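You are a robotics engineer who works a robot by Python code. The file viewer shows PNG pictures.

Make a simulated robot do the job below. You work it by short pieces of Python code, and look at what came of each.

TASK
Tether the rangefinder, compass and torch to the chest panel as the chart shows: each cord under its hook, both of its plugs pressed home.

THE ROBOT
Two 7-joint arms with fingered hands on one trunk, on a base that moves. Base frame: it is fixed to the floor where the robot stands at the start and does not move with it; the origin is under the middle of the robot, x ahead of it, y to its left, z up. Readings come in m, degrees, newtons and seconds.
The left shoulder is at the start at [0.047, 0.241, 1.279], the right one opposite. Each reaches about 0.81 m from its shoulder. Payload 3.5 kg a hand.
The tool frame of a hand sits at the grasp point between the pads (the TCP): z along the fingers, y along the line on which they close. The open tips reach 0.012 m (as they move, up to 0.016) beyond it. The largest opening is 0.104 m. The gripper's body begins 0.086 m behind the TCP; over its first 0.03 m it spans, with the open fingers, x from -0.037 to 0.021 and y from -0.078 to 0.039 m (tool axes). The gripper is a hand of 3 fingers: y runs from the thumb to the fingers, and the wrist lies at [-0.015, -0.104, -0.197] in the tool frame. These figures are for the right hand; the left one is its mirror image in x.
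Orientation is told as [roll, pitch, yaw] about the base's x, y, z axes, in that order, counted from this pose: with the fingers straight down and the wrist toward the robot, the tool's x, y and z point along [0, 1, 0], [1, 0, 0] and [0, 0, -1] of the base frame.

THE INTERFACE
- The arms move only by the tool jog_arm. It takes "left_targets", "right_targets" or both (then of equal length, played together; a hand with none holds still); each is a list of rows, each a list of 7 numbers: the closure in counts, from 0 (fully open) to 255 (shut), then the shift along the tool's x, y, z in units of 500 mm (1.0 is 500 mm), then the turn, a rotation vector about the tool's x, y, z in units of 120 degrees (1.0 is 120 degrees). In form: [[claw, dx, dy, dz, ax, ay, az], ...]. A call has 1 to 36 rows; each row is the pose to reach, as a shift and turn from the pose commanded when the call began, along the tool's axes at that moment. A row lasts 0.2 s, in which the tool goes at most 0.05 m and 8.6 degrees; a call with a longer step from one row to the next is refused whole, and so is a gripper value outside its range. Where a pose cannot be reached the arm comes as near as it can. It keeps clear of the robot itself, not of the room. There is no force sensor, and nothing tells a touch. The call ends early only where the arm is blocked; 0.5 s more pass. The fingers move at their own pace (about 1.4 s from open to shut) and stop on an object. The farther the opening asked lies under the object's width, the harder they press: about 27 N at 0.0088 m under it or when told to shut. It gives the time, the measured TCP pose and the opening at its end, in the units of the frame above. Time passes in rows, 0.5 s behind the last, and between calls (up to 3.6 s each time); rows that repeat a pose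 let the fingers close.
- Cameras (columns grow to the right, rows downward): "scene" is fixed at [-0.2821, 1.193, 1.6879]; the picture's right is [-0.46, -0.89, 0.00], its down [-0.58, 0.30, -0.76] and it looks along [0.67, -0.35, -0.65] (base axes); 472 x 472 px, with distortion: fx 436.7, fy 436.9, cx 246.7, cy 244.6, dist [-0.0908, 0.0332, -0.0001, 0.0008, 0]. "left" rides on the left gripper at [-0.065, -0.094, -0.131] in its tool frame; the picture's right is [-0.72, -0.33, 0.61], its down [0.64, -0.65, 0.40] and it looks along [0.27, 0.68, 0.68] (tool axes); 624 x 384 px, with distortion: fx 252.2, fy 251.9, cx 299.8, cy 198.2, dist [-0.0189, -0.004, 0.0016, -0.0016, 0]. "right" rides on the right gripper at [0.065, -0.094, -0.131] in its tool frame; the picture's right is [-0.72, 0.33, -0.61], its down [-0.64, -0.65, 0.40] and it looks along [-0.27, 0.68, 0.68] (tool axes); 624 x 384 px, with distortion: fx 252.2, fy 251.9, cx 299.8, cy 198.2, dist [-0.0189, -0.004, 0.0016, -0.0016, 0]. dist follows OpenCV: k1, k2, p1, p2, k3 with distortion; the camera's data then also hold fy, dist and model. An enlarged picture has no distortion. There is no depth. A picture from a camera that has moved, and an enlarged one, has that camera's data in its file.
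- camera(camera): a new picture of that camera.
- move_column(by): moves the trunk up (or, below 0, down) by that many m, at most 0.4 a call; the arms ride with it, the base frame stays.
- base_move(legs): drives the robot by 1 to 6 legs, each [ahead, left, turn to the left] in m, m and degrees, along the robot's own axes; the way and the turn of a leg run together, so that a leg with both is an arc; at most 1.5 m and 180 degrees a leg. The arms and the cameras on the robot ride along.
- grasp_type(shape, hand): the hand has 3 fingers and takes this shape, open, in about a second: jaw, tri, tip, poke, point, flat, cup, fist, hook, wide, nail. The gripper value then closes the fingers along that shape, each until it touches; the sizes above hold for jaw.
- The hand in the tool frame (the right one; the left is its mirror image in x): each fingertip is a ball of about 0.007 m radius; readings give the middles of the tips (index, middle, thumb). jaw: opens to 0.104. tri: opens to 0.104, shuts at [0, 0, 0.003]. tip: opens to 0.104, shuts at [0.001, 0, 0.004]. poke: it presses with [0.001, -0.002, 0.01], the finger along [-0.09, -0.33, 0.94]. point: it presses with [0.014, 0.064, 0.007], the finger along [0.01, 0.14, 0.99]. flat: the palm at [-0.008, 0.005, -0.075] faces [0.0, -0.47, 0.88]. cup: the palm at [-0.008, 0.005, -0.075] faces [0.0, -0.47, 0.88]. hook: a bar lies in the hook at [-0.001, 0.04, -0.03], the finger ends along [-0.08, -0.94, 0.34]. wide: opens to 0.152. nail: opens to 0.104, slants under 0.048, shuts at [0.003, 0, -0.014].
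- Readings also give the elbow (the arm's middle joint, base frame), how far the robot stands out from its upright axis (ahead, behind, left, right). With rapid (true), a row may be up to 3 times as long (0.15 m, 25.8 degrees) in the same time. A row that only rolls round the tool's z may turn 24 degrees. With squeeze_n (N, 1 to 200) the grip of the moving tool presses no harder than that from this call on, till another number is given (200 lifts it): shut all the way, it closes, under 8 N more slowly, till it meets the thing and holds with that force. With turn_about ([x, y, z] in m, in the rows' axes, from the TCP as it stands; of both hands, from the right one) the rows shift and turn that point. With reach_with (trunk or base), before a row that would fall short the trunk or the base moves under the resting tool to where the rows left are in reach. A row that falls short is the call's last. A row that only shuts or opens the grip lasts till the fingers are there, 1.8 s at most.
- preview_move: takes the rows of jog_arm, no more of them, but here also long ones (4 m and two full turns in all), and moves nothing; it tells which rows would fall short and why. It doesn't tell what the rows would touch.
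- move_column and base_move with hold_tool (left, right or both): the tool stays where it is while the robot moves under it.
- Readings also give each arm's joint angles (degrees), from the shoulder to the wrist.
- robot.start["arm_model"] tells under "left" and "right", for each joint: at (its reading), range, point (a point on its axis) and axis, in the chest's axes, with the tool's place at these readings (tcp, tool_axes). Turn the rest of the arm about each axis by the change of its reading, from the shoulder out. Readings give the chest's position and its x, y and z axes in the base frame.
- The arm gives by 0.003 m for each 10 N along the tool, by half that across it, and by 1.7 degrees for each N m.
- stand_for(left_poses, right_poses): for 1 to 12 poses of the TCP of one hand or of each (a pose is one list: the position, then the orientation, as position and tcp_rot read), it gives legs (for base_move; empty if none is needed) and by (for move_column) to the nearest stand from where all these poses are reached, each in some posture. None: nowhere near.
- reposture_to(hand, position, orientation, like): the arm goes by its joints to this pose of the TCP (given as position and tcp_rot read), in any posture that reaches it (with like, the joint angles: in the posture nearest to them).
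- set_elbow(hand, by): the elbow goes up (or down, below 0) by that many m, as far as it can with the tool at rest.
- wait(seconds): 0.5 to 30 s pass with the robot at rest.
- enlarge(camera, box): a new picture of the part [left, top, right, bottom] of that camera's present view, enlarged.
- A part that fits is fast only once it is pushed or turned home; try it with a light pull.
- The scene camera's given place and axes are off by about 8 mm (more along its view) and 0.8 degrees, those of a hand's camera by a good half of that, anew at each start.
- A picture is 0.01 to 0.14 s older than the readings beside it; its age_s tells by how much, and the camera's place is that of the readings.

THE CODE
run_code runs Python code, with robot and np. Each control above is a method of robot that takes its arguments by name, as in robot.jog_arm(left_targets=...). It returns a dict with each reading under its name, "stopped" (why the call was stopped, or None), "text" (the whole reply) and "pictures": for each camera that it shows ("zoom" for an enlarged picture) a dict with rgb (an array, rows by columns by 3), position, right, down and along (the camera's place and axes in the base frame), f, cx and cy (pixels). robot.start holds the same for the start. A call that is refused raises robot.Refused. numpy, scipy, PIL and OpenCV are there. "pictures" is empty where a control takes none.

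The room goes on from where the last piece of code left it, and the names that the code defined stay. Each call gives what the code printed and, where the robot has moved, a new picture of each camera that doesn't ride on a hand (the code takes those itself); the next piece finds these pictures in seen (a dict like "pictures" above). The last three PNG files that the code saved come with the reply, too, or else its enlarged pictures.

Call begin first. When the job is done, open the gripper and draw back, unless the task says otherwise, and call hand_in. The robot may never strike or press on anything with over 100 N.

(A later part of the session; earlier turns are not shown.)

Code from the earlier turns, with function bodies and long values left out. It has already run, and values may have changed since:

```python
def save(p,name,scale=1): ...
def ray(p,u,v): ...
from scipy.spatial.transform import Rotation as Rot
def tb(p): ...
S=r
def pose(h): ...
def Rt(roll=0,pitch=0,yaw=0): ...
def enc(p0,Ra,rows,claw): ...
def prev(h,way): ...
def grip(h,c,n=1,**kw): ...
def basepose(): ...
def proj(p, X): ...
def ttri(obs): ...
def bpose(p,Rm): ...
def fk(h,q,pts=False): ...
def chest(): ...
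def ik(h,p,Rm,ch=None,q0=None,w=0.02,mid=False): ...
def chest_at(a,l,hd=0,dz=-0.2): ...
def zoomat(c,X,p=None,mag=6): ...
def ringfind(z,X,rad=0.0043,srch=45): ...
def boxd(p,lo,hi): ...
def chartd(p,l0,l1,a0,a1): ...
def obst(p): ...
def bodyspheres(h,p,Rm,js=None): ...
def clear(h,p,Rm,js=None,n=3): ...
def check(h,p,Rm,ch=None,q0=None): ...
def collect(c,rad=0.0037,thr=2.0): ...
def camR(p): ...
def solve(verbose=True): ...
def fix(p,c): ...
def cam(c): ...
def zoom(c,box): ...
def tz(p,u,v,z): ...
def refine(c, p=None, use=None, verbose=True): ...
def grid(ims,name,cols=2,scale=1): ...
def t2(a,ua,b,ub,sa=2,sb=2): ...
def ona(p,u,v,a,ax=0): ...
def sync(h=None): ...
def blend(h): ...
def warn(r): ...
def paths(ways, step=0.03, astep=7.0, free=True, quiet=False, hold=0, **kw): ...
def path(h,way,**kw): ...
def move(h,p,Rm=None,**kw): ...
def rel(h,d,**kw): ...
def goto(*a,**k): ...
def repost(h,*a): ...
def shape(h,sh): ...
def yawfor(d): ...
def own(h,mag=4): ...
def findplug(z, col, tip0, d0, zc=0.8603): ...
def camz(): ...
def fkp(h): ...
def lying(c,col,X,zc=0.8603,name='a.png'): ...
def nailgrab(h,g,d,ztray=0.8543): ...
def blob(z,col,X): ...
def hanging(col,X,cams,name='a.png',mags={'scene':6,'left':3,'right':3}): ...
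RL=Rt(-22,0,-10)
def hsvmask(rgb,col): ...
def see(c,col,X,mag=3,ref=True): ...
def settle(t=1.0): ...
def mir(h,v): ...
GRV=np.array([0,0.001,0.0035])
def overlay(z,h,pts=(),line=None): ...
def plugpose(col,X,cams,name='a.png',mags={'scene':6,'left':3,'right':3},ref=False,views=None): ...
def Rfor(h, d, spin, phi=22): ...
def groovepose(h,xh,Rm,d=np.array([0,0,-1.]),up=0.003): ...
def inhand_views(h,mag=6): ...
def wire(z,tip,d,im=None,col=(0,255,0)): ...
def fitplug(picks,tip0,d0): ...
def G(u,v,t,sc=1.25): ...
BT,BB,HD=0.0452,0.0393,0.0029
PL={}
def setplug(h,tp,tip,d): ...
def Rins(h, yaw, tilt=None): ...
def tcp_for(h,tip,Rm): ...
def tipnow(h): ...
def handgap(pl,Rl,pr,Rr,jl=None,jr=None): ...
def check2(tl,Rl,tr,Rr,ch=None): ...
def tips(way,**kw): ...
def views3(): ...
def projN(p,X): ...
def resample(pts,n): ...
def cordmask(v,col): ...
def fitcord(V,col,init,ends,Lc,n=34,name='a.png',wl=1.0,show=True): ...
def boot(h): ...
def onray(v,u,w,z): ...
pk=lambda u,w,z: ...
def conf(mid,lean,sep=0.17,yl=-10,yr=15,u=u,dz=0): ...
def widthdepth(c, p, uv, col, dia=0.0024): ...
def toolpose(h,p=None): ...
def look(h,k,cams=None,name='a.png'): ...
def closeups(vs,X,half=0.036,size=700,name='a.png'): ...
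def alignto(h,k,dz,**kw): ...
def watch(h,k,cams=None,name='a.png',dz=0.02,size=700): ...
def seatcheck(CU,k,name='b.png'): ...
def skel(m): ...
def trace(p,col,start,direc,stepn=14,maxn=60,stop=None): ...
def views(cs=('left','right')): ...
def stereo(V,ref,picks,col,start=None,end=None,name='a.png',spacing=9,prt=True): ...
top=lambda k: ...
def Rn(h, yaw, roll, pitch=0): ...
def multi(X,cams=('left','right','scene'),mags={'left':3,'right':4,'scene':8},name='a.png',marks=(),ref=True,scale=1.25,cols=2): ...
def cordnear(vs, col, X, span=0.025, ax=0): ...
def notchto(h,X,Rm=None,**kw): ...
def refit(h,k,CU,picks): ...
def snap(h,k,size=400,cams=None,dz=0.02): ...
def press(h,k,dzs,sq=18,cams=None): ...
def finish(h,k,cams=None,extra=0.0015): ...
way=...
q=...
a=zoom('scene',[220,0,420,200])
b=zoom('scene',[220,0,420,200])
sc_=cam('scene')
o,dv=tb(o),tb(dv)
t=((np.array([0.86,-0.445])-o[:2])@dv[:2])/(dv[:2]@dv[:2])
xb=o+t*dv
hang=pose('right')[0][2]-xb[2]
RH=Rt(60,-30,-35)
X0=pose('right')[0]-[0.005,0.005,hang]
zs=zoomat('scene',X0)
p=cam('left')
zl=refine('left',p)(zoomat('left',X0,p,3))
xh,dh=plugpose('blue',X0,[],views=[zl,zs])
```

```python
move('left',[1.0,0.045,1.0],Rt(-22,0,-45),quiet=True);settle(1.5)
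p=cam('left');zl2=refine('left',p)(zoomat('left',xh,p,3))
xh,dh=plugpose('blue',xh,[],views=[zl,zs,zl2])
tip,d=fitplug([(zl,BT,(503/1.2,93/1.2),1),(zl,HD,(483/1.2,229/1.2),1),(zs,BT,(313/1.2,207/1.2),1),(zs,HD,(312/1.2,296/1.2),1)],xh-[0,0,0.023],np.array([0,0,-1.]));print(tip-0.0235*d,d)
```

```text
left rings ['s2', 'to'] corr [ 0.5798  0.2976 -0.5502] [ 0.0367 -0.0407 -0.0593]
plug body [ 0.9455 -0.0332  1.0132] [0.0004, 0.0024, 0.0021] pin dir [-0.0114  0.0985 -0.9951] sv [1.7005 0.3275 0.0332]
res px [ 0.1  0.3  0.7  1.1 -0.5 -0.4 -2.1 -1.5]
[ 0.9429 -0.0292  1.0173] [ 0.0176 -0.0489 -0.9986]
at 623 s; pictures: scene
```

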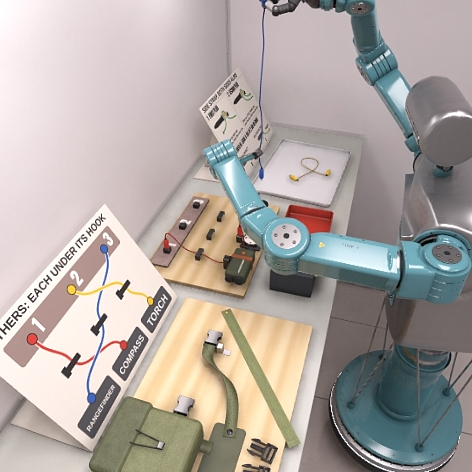

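```python
xa,_=plugpose('blue',xh,['left','scene'],ref=True,name='b.png')
p=cam('left');za=refine('left',p)(zoomat('left',xh,p,3))
move('left',[0.95,0.03,1.02],RL,quiet=True);settle(1.5)
p=cam('left');zb=refine('left',p)(zoomat('left',xh,p,3))
xb,_=plugpose('blue',xh,[],views=[za,zb],name='b.png')
xh=(xa+xb)/2;dn=np.array([0,0,-1.]);RLg=Rt(-18,0,-10)
rel('left',[0,0,0],quiet=True)
move('left',groovepose('left',xh,RLg,dn),RLg,step=0.008);settle(1)
def showgrip(h,d,name='a.png'):
    p,R_=pose(h);gp=p+R_@mir(h,GRV);pts=[gp,gp-0.0185*d,gp+0.0265*d]
    grid([overlay(own(h),h,pts),overlay(zoomat('scene',gp),h,pts)],name,2,1.4)
showgrip('left',dn)
```

```text
plug body [ 0.9478 -0.0361  1.0092] [0.0001, 0.0001] pin dir [ 0.0316 -0.1381 -0.9899] sv [1.4102 0.1063]
left rings ['s2', 'to'] corr [ 0.5798  0.2976 -0.5502] [ 0.0367 -0.0407 -0.0593]
left rings ['to'] corr [0.7925 0.6124 0.229 ] [ 0.0403 -0.0618  0.0256]
plug body [ 0.9475 -0.0351  1.0098] [0.0003, 0.0003] pin dir [ 0.0198 -0.027  -0.9994] sv [1.3076 0.5386]
left at [ 0.9491 -0.0346  1.0149] err [ 2.2 -0.2 -0.9] deg 0.1 gap 0.0331 q [112.1, 1.4, -82.0, 79.1, 67.0, -72.4, 78.4]
at 629 s; pictures: scene, b.png, a.png
```

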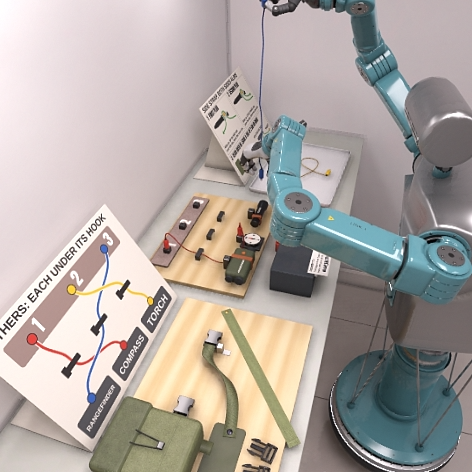

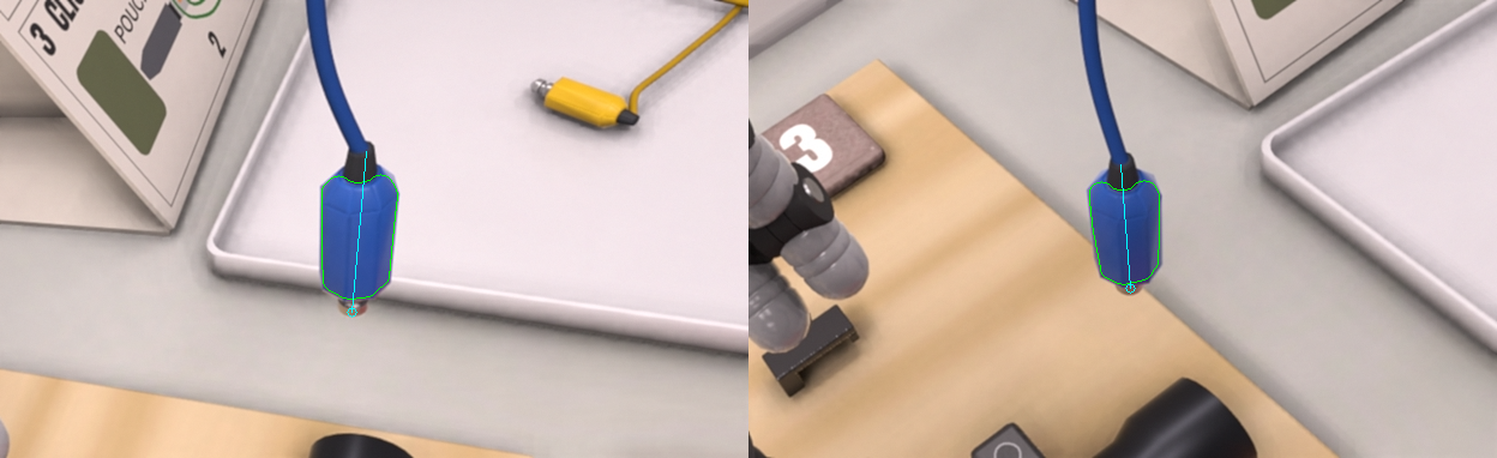

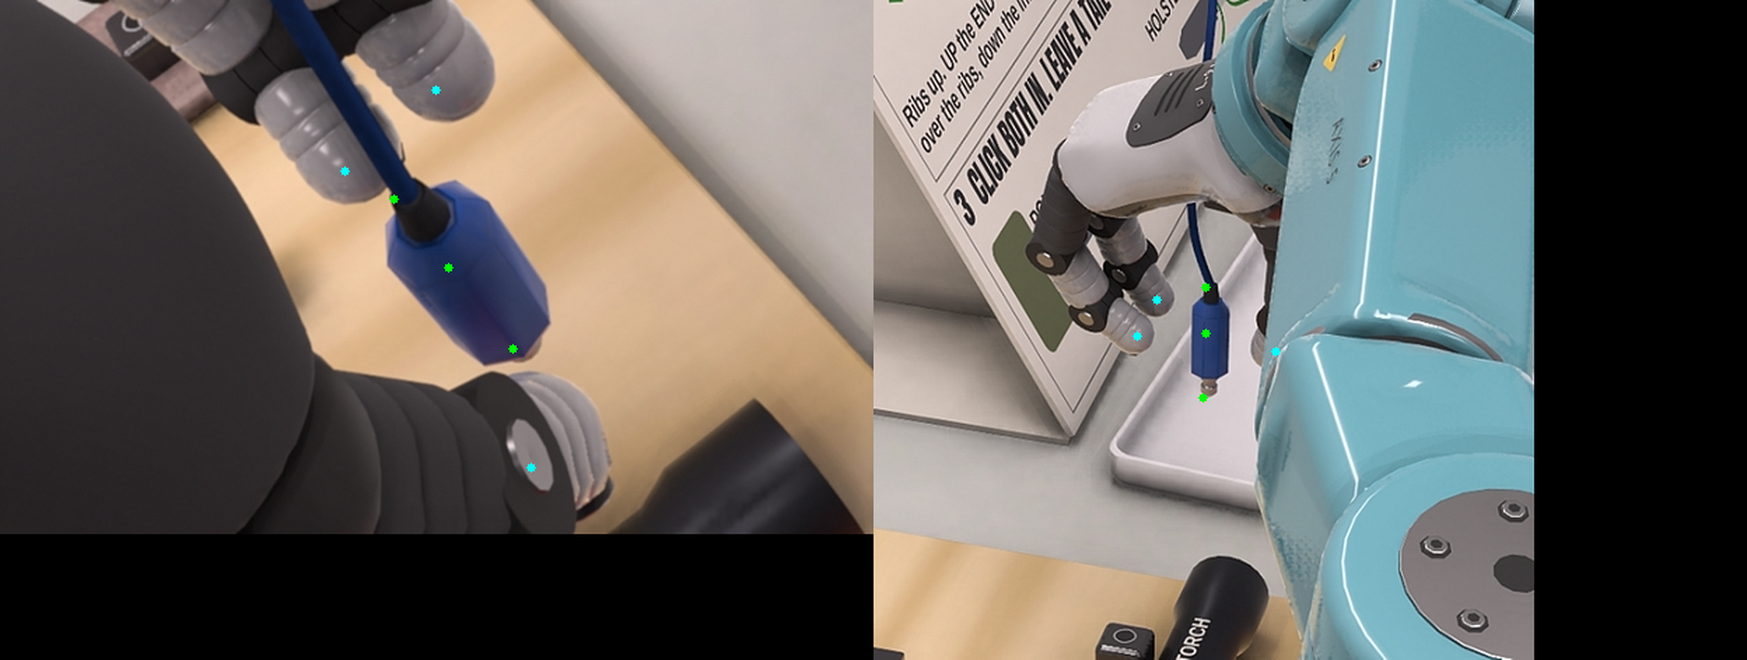

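```python
rel('left',[-0.0012,-0.001,0],quiet=True)
grip('left',255,squeeze_n=8);settle(1.5);a=own('left')
rel('right',[0,-0.04,-0.05],step=0.012,quiet=True)
RLh=Rt(20,-45,-20)
wl=[(np.array([0.95,0.06,1.07]),RL),(np.array([0.95,0.13,1.17]),Rt(-10,-15,-15)),(np.array([0.95,0.12,1.31]),Rt(10,-35,-20)),(np.array([0.95,0.09,1.42]),RLh)]
wr=[(np.array([0.93,-0.12,1.30]),Rt(50,-25,-20)),(np.array([0.93,-0.11,1.16]),Rt(40,-10,-5)),(np.array([0.94,-0.05,1.09]),Rt(35,0,0)),(np.array([0.95,0.0,1.075]),Rt(30,0,0))]
ql=qr=None
for a_,b_ in zip(wl,wr):
    ql,el,jl=ik('left',*a_,q0=ql);qr,er,jr=ik('right',*b_,q0=qr);print(round(el,3),round(er,3),handgap(*a_,*b_,jl,jr),np.linalg.norm(a_[0]-b_[0]));assert el<0.003 and er<0.003
paths({'left':wl,'right':wr},step=0.015,astep=5);settle(1)
grid([a,own('left'),cam('right'),zoom('scene',[120,0,400,280])],'a.png',2,1.2)
```

```text
left gap 0.0035 [[-0.0089, 0.0058, 0.0046], [0.0077, 0.008, 0.0043], [-0.0007, -0.0128, 0.0025]]
0.0 0.0 (0.193, 'camera', 'thumb') 0.2927456233660889
0.0 0.0 (0.209, 'camera', 'camera') 0.241039415863879
0.0 0.0 (0.16, 'camera', 'camera') 0.27820855486487106
0.0 0.0 (0.173, 'camera', 'camera') 0.3565459297201414
left at [0.9493 0.0873 1.4194] err [-0.7 -2.7 -0.6] deg 0.2 gap 0.0008 q [151.5, 4.1, -76.8, 66.6, 55.3, -81.9, 45.5]
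right at [0.9512 0.0006 1.0766] err [1.2 0.6 1.6] deg 0.14 gap 0.0073 q [110.5, 44.5, -72.4, 105.7, 79.6, -69.6, 73.3]
at 644 s; pictures: scene, a.png
```

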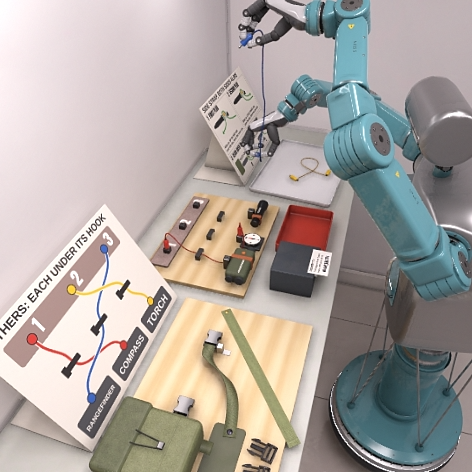

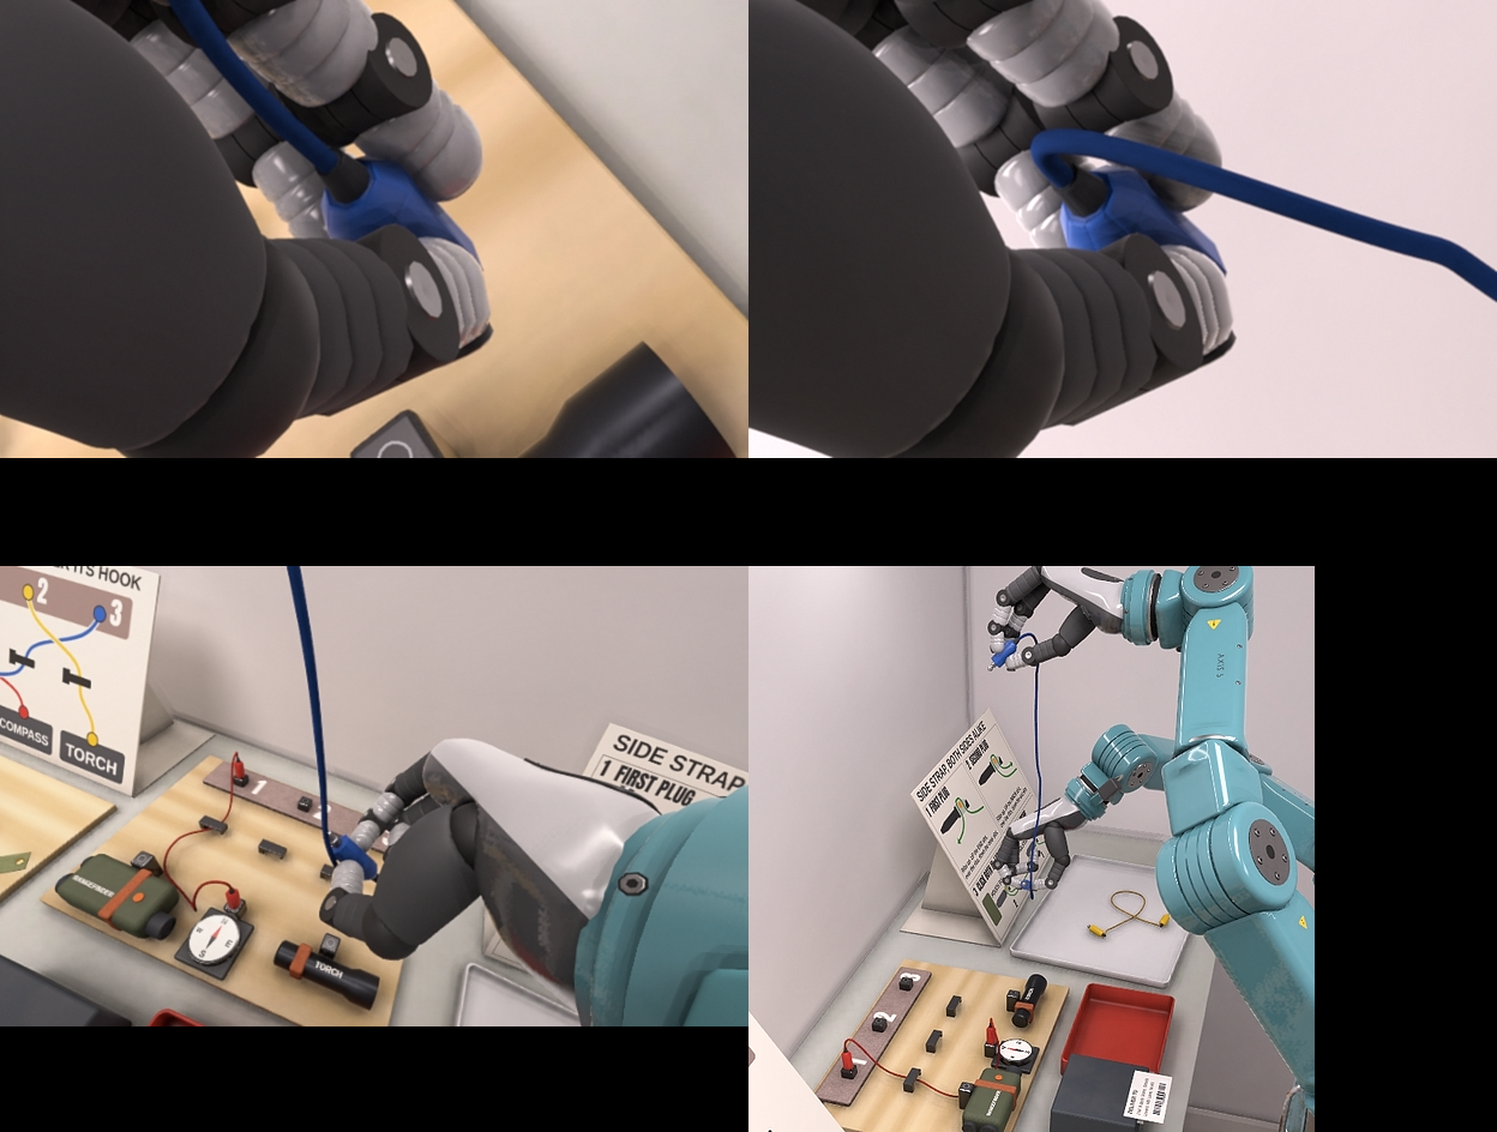

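```python
import inspect
print(pose('left'),pose('right'))
```

```text
(array([0.9508, 0.0893, 1.4199]), array([[ 0.0958,  0.664 ,  0.7415],
       [ 0.9656, -0.243 ,  0.0928],
       [ 0.2418,  0.7071, -0.6645]])) (array([0.9514, 0.0004, 1.0766]), array([[-0.    ,  1.    ,  0.    ],
       [ 0.8669, -0.    ,  0.4985],
       [ 0.4985,  0.    , -0.8669]]))
at 644 s; pictures: none, as the robot has not moved
```

```python
grip('right',150); settle(1)
move('right',[0.945,-0.04,1.04],Rt(22,0,10),step=0.01)
shape('right','tri'); grip('right',170,squeeze_n=8); settle(2)
ps=cam('scene');pr=cam('right');pl=cam('left')
grid([ps['rgb'],pr['rgb']],'a.png',2,1.5)
```

```text
right gap 0.0415 [[0.0012, 0.0291, -0.0131], [-0.0082, -0.0037, -0.0469], [0.0007, -0.0289, -0.0135]]
right at [ 0.9448 -0.0398  1.0396] err [-0.2  0.2 -0.4] deg 0.36 gap 0.0417 q [107.2, 49.1, -72.7, 104.6, 84.3, -69.2, 54.0]
right gap 0.0354 [[0.009, 0.0245, 0.0041], [-0.0096, 0.0237, 0.0035], [0.0007, -0.0254, 0.0035]]
at 654 s; pictures: scene, a.png
```

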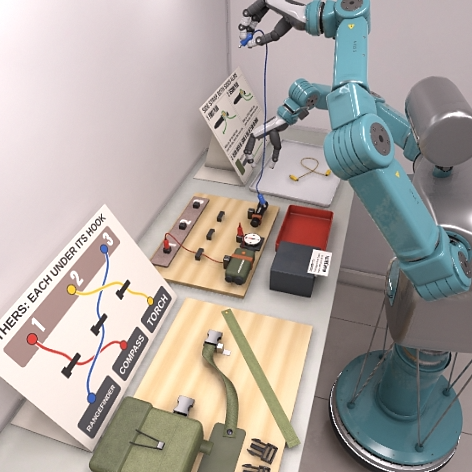

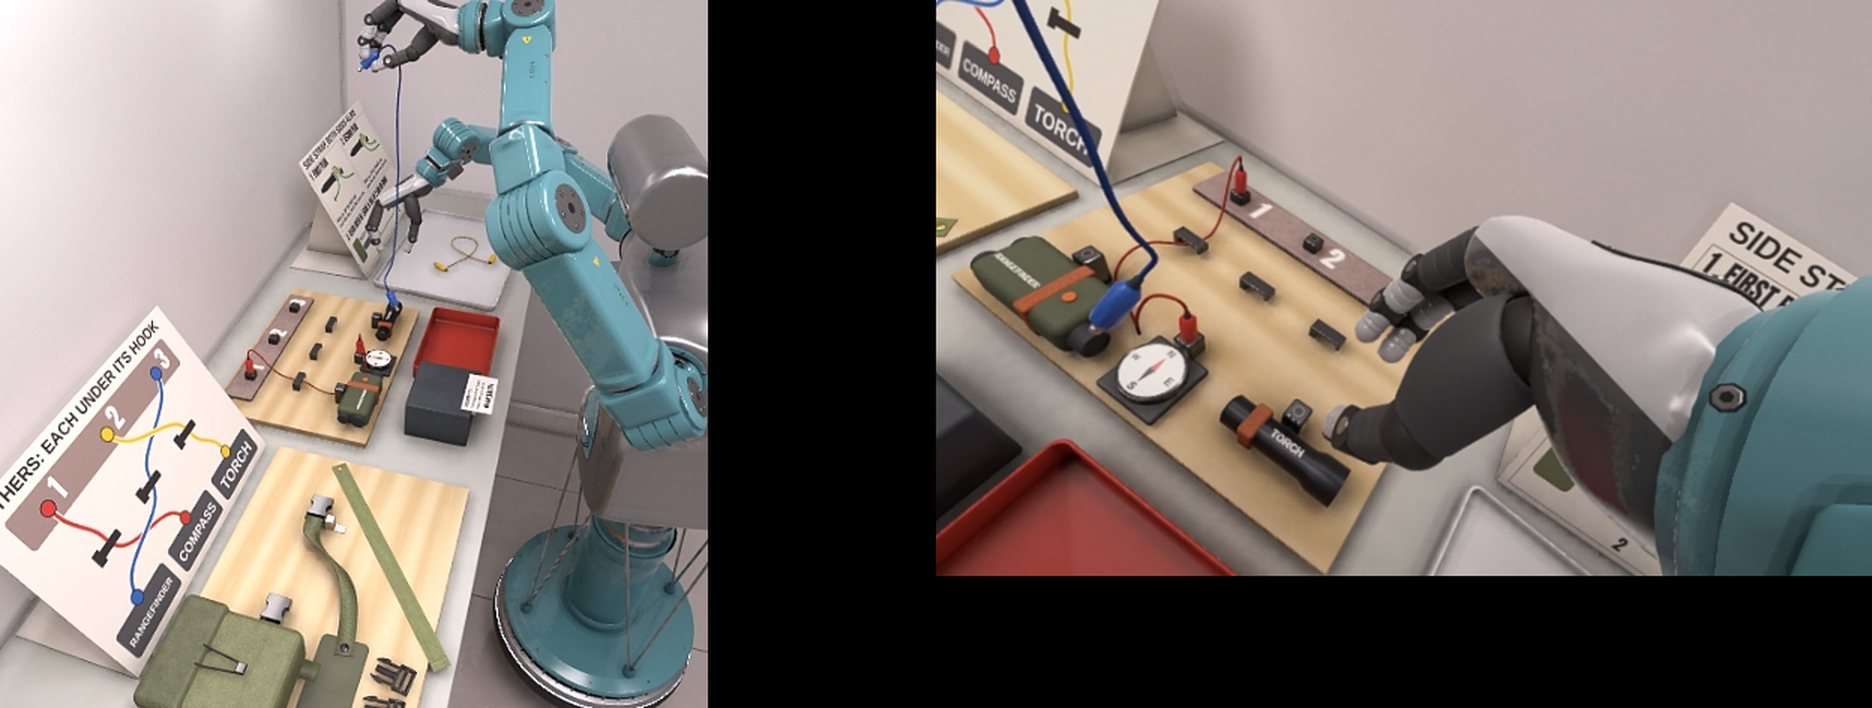

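```python
X,e=ttri([(pr,121,203),(ps,261,200)]);print(X,e)
xh,dh=plugpose('blue',X,['right','scene'])
```

```text
[0.9138 0.0892 1.0076] [0.0006, 0.0006]
plug body [0.9124 0.0883 1.0102] [0.0011, 0.0011] pin dir [-0.565   0.3471 -0.7485] sv [1.011  0.9889]
at 654 s; pictures: a.png
```

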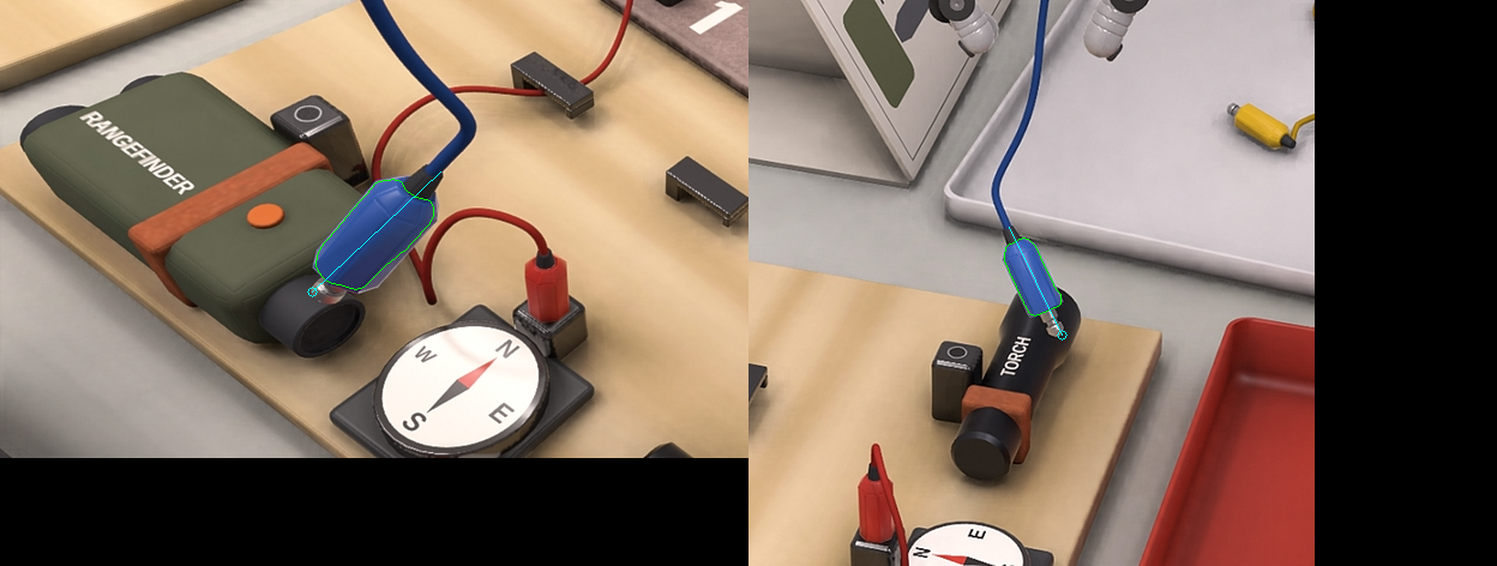

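```python
for yw in (-40,-55):
    print(yw); prev('left',[0.94,0.10,1.42],Rz(yw)@RLh)
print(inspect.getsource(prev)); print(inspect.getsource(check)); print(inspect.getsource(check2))
```

```text
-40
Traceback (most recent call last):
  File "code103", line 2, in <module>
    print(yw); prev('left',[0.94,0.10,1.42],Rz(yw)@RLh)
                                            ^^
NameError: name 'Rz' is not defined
at 654 s; pictures: none, as the robot has not moved
```

```python
Rz=lambda d:Rot.from_euler('z',d,degrees=True).as_matrix()
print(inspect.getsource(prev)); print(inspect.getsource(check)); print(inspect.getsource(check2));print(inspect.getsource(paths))
for yw in (-40,-55):
    print(yw); prev('left',[0.94,0.10,1.42],Rz(yw)@RLh)
```

```text
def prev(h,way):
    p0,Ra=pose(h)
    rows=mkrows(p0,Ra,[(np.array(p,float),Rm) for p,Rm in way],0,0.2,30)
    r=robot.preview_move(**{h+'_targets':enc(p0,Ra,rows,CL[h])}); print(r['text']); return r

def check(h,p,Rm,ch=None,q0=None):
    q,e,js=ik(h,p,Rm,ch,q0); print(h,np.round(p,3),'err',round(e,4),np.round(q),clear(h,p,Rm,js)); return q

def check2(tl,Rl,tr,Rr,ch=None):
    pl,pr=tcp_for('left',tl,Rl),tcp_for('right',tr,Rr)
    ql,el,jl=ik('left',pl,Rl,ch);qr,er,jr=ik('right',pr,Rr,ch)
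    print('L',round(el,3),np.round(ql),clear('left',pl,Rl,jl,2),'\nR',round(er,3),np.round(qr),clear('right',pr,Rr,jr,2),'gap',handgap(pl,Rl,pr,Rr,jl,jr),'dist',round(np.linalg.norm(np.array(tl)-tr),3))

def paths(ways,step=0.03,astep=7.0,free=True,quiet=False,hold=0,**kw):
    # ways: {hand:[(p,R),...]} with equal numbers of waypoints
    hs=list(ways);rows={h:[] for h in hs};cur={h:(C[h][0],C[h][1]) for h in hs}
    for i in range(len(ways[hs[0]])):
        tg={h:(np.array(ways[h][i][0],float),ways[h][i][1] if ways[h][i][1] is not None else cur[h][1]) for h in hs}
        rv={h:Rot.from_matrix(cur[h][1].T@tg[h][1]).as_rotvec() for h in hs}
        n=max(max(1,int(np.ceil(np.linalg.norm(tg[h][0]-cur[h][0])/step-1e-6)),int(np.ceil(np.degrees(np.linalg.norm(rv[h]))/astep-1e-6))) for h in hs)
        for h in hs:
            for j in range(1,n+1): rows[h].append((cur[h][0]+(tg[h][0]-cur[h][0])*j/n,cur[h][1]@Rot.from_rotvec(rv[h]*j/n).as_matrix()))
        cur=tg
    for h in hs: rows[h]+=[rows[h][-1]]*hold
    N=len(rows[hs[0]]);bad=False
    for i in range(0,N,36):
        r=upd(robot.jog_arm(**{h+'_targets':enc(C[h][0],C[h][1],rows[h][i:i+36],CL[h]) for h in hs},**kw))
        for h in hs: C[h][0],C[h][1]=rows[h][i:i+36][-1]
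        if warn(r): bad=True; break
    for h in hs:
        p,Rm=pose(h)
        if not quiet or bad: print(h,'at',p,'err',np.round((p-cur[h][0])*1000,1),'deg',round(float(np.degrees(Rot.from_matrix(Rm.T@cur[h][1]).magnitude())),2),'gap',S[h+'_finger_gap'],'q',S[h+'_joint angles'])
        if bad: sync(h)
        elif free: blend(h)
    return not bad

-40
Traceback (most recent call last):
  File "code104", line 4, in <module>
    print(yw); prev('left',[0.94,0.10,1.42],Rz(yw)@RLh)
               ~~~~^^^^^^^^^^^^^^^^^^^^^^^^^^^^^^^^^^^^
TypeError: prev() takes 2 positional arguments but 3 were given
at 654 s; pictures: none, as the robot has not moved
```

```python
for yw in (-40,-55):
    print(yw); prev('left',[([0.94,0.10,1.42],Rz(yw)@RLh)]); check('left',np.array([0.94,0.10,1.42]),Rz(yw)@RLh)
for yw in (0,-40,-55):
    d2=Rz(yw)@dh
    for sp in (0,20,45):
        Rm=Rfor('right',d2,sp,15); tp=groovepose('right',np.array([0.95,0.10,1.01]),Rm,d2); print(yw,sp,end=' '); check('right',tp,Rm)
```

```text
-40
every row is in reach
left fingertips at the last pose, as now bent (base frame): [[0.583, 0.74, 1.418], [0.585, 0.757, 1.424], [0.57, 0.752, 1.409]]
left [0.94 0.1  1.42] err 0.0 [138.  21. -61.  74.  82. -58.  12.] [(0.231, 'upper', 'box'), (0.265, 'upper', 'table'), (0.267, 'upper', 'box')]
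-55
every row is in reach
left fingertips at the last pose, as now bent (base frame): [[0.581, 0.739, 1.418], [0.586, 0.755, 1.424], [0.571, 0.753, 1.409]]
left [0.94 0.1  1.42] err 0.0 [133.  20. -54.  65. 100. -58. -12.] [(0.222, 'upper', 'box'), (0.253, 'upper', 'box'), (0.257, 'upper', 'table')]
0 0 right [0.953 0.097 1.015] err 0.0 [105.  21. -74.  71. 103. -79.  65.] [(0.098, 'mid', 'torch'), (0.111, 'mid', 'comp'), (0.12, 'mid', 'rfd')]
0 20 right [0.953 0.097 1.015] err 0.0 [100.  22. -71.  66. 112. -75.  41.] [(0.101, 'mid', 'torch'), (0.111, 'mid', 'comp'), (0.114, 'mid', 'rfd')]
0 45 right [0.953 0.097 1.014] err 0.0 [ 96.  16. -66.  50. 124. -81.   7.] [(0.11, 'mid', 'torch'), (0.111, 'mid', 'rfd'), (0.117, 'mid', 'comp')]
-40 0 right [0.95  0.095 1.014] err 0.0 [ 94.  38. -72. 102.  82. -49.  82.] [(0.101, 'mid', 'torch'), (0.114, 'mid', 'comp'), (0.123, 'knuck', 'torch')]
-40 20 right [0.951 0.095 1.014] err 0.0 [ 88.  38. -67.  95.  99. -42.  46.] [(0.108, 'mid', 'torch'), (0.12, 'mid', 'comp'), (0.121, 'thumb', 'torch')]
-40 45 right [0.951 0.095 1.014] err 0.0 [ 82.  31. -58.  81. 121. -51.   0.] [(0.106, 'fore', 'table'), (0.113, 'thumb', 'torch'), (0.119, 'mid', 'torch')]
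-55 0 right [0.949 0.095 1.014] err 0.0 [ 91.  41. -72. 110.  64. -43.  94.] [(0.105, 'mid', 'torch'), (0.119, 'mid', 'comp'), (0.123, 'thumb', 'torch')]
-55 20 right [0.95  0.095 1.014] err 0.0 [ 86.  42. -69. 103.  85. -32.  54.] [(0.113, 'mid', 'torch'), (0.116, 'thumb', 'torch'), (0.125, 'mid', 'comp')]
-55 45 right [0.95  0.095 1.014] err 0.0 [ 79.  35. -58.  89. 117. -41.  -3.] [(0.095, 'fore', 'table'), (0.11, 'thumb', 'torch'), (0.113, 'fore', 'table')]
at 654 s; pictures: scene
```

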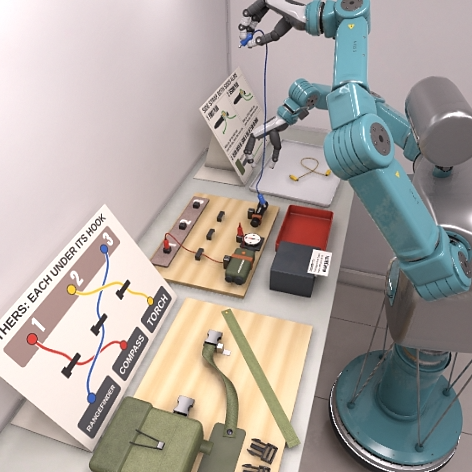

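```python
move('left',[0.96,0.10,1.42],Rz(-40)@RLh,astep=4,step=0.01); settle(3)
xh,dh=plugpose('blue',[0.925,0.125,1.01],['right','scene'])
```

```text
left at [0.9618 0.1    1.4192] err [ 1.8 -0.  -0.8] deg 0.43 gap 0.0033 q [136.5, 18.6, -59.5, 68.2, 82.2, -57.9, 7.0]
plug body [0.9249 0.1095 1.0092] [0.0016, 0.0016] pin dir [-0.247   0.5819 -0.7748] sv [1.0486 0.949 ]
at 659 s; pictures: scene, a.png
```

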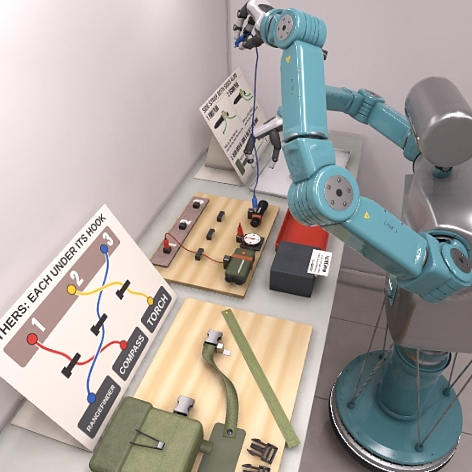

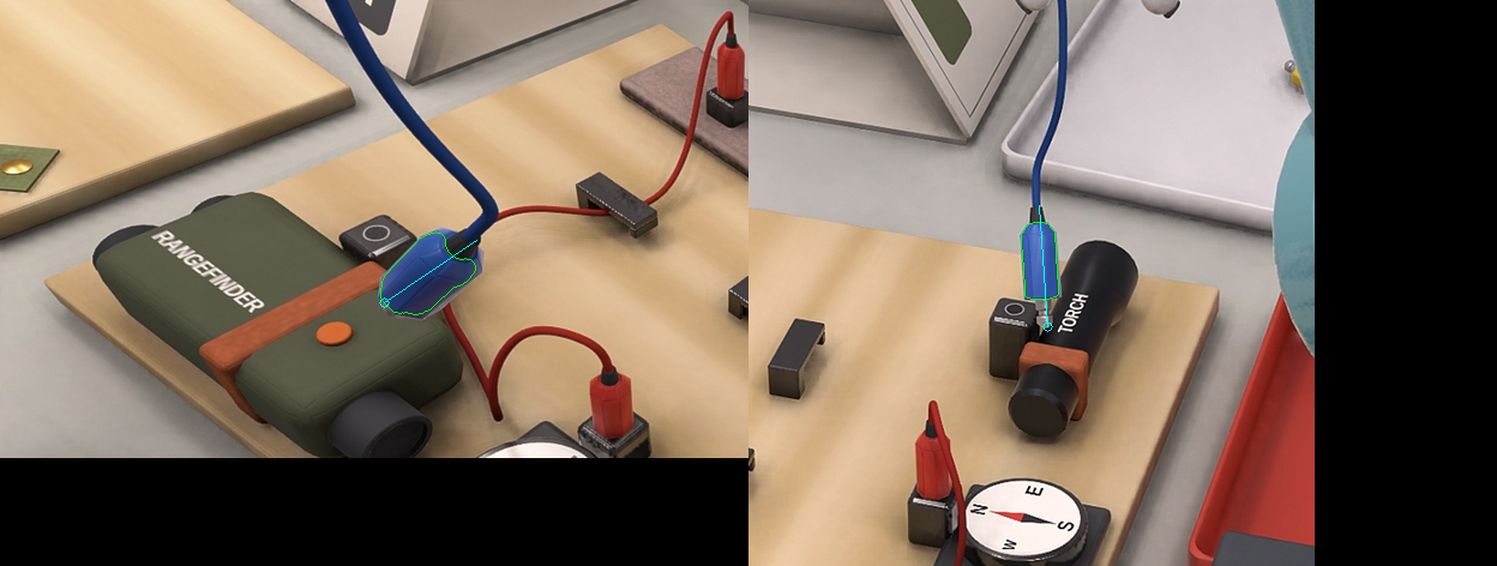

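```python
dh=np.array([-0.22,0.61,-0.76]);dh/=np.linalg.norm(dh)
Rm=Rfor('right',dh,20,15);tp=groovepose('right',xh,Rm,dh);pre=tp+Rm@np.array([-0.04,0,-0.02]);print(tp,pre);check('right',pre,Rm);check('right',tp,Rm)
move('right',pre,Rm,step=0.02);settle(1)
xh2,dh2=plugpose('blue',xh,['right','scene'])
```

```text
[0.9256 0.1046 1.0135] [0.939  0.0678 0.9918]
right [0.939 0.068 0.992] err 0.0 [ 86.  43. -67.  98. 101. -42.  43.] [(0.084, 'mid', 'torch'), (0.1, 'thumb', 'torch'), (0.102, 'mid', 'comp')]
right [0.926 0.105 1.013] err 0.0 [ 89.  39. -68. 102.  94. -42.  54.] [(0.108, 'mid', 'torch'), (0.118, 'mid', 'comp'), (0.119, 'mid', 'rfd')]
right at [0.9386 0.0662 0.9913] err [-0.4 -1.6 -0.5] deg 0.38 gap 0.0355 q [85.4, 42.9, -66.7, 98.5, 101.0, -42.6, 43.1]
plug body [0.9261 0.1091 1.0094] [0.0003, 0.0003] pin dir [-0.2529  0.6172 -0.7451] sv [1.0994 0.8895]
at 662 s; pictures: scene, a.png
```

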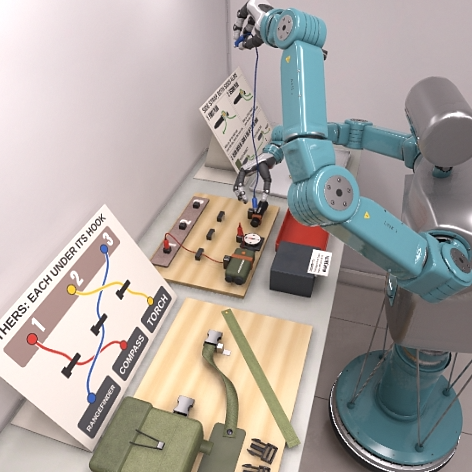

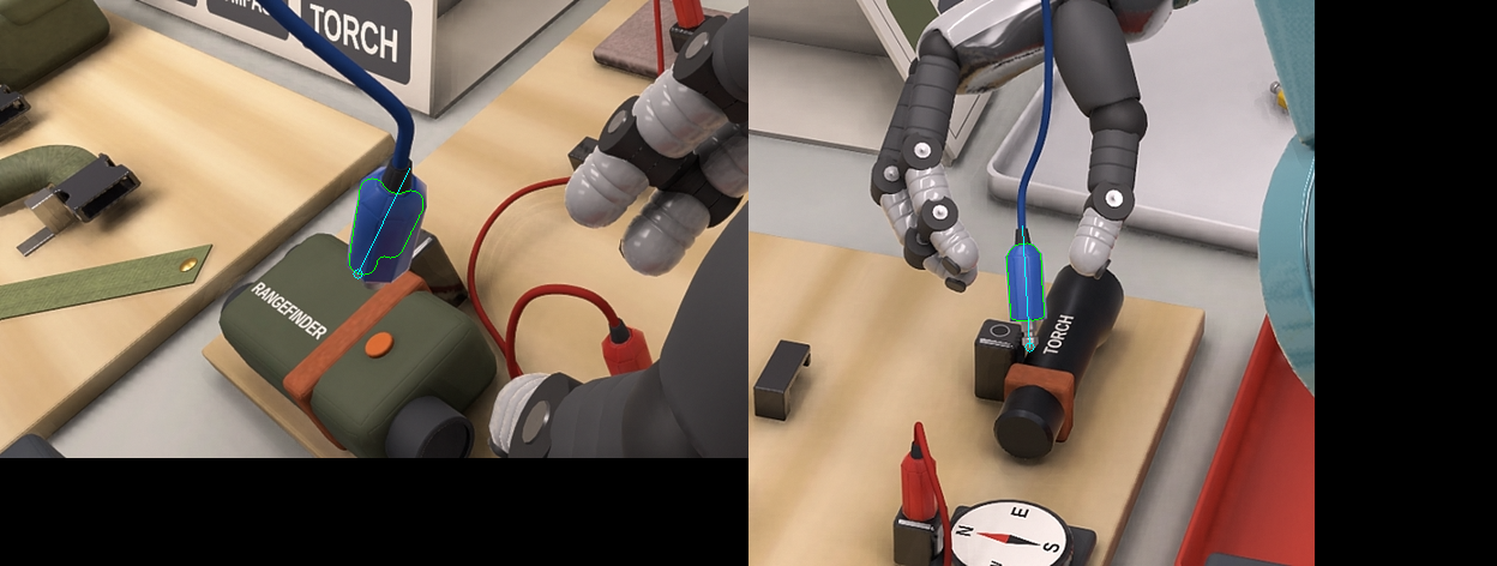

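```python
xh=np.array([0.926,0.109,1.0095]);dh=np.array([-0.24,0.615,-0.75]);dh/=np.linalg.norm(dh)
tp=groovepose('right',xh,Rm,dh)
move('right',tp,Rm,step=0.01);move('right',tp,Rm);settle(1)
showgrip('right',dh)
```

```text
right at [0.9254 0.1057 1.0128] err [-1.3  1.6 -0.9] deg 0.38 gap 0.0355 q [90.7, 39.6, -70.4, 101.8, 94.8, -40.9, 54.6]
right at [0.9251 0.1043 1.0145] err [-1.7  0.2  0.8] deg 0.49 gap 0.0355 q [90.8, 39.3, -70.2, 101.2, 95.5, -41.6, 53.4]
at 665 s; pictures: scene, a.png
```

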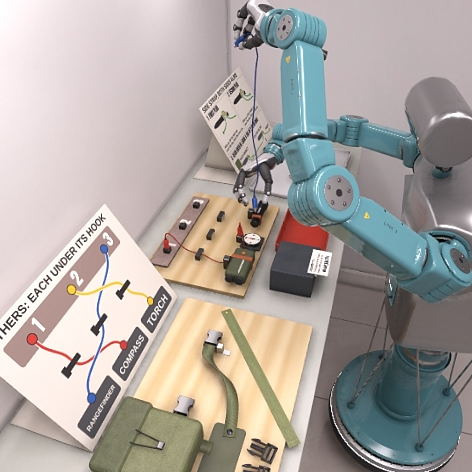

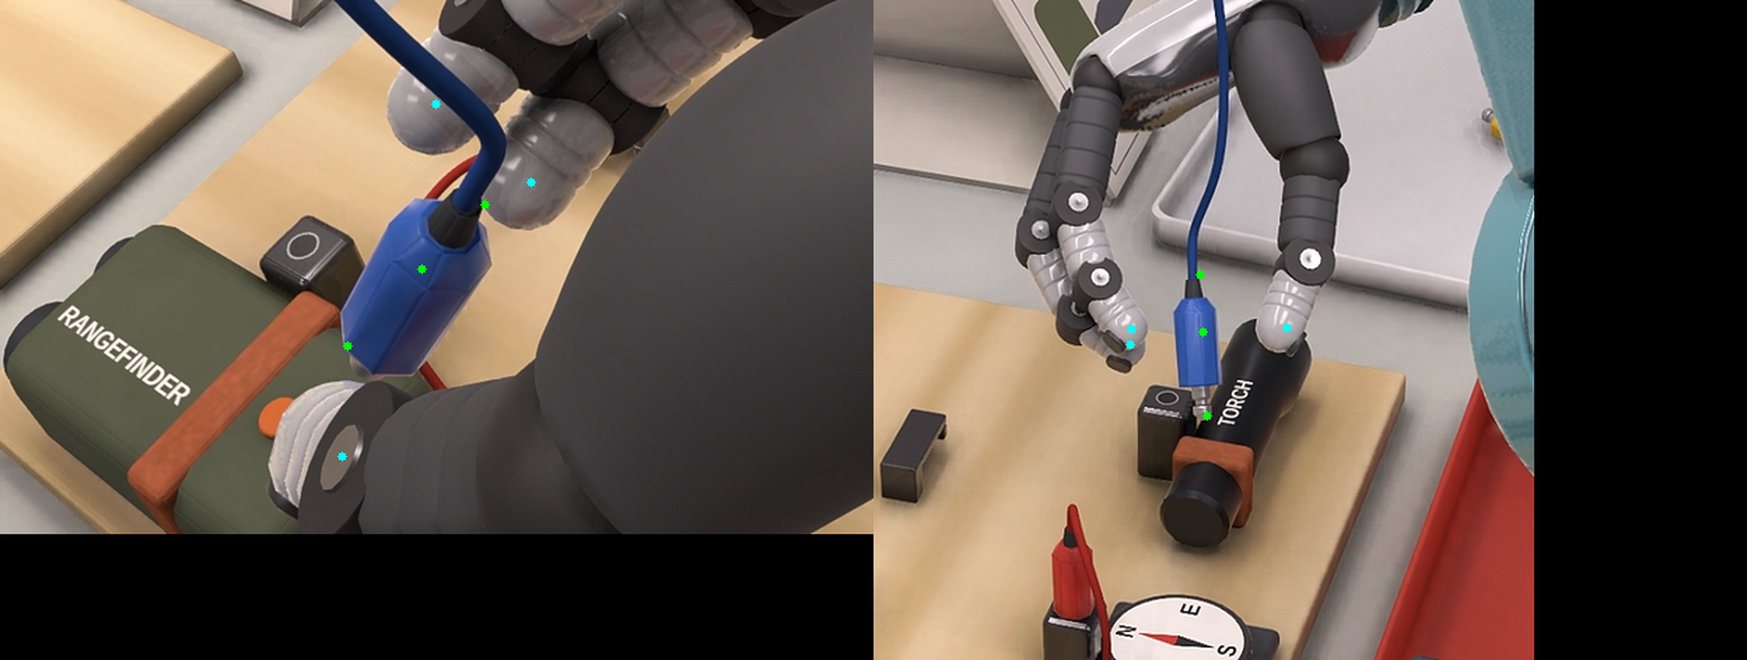

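```python
grip('right',255,squeeze_n=8);settle(1.0);print(S['right_finger_gap'],S['right_fingertips'])
showgrip('right',dh)
print(PL,G)
```

```text
right gap 0.0076 [[0.0097, 0.0073, 0.0044], [-0.0097, 0.0078, 0.0028], [0.0014, -0.0143, 0.0031]]
0.0072 [[0.0097, 0.0073, 0.0044], [-0.0104, 0.0077, 0.0038], [0.0008, -0.0128, 0.0023]]
{'left': (array([ 0.0051, -0.0026,  0.0279]), array([ 0.1662, -0.0556,  0.9845])), 'right': (array([-0.0004, -0.0009,  0.034 ]), array([-0.0745, -0.0495,  0.996 ]))} <function G at 0x7f3f7dc85620>
at 668 s; pictures: scene, a.png
```

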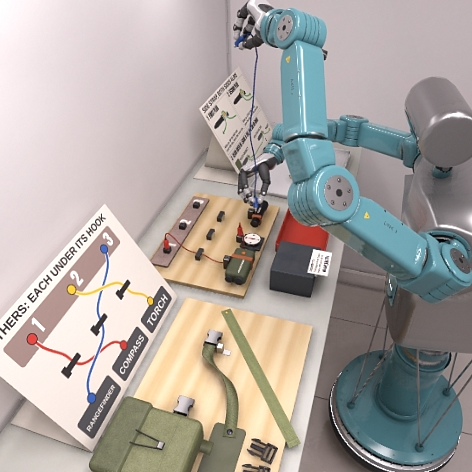

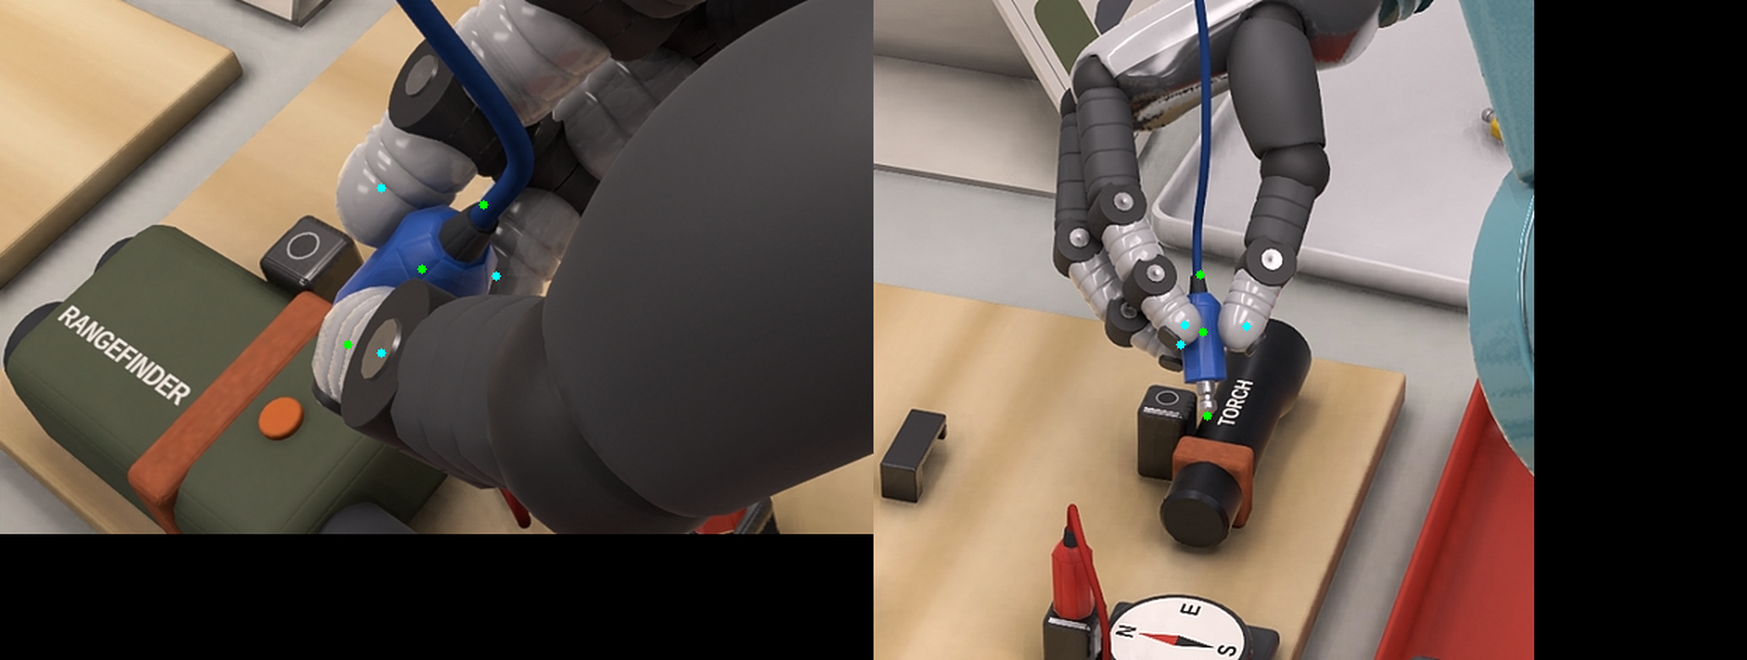

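```python
paths({'left':[([0.96,0.17,1.33],RLh),([0.97,0.22,1.22],Rt(-10,-20,-15)),([0.97,0.22,1.13],Rt(-22,0,-10))],
       'right':[([0.95,0.06,1.06],Rt(28,0,10)),([0.97,0.02,1.12],Rt(15,0,15)),([0.97,0.02,1.12],Rt(15,0,15))]},step=0.02,astep=5)
settle(1.5)
VL,tpL=inhand_views('left');VR,tpR=inhand_views('right')
grid([z['rgb'] for z in VL+VR],'a.png',2,1.4)
print([z['rgb'].shape for z in VL+VR])
```

```text
left at [0.9703 0.2211 1.1295] err [ 0.3  1.1 -0.5] deg 0.17 gap 0.0003 q [116.9, 39.4, -69.9, 90.7, 88.3, -78.5, 52.8]
right at [0.9709 0.0209 1.1189] err [ 0.9  0.9 -1.1] deg 0.22 gap 0.0063 q [120.6, 31.3, -75.9, 86.0, 88.7, -77.2, 47.1]
[(382, 624, 3), (382, 624, 3), (382, 624, 3), (382, 624, 3)]
at 674 s; pictures: scene, a.png
```

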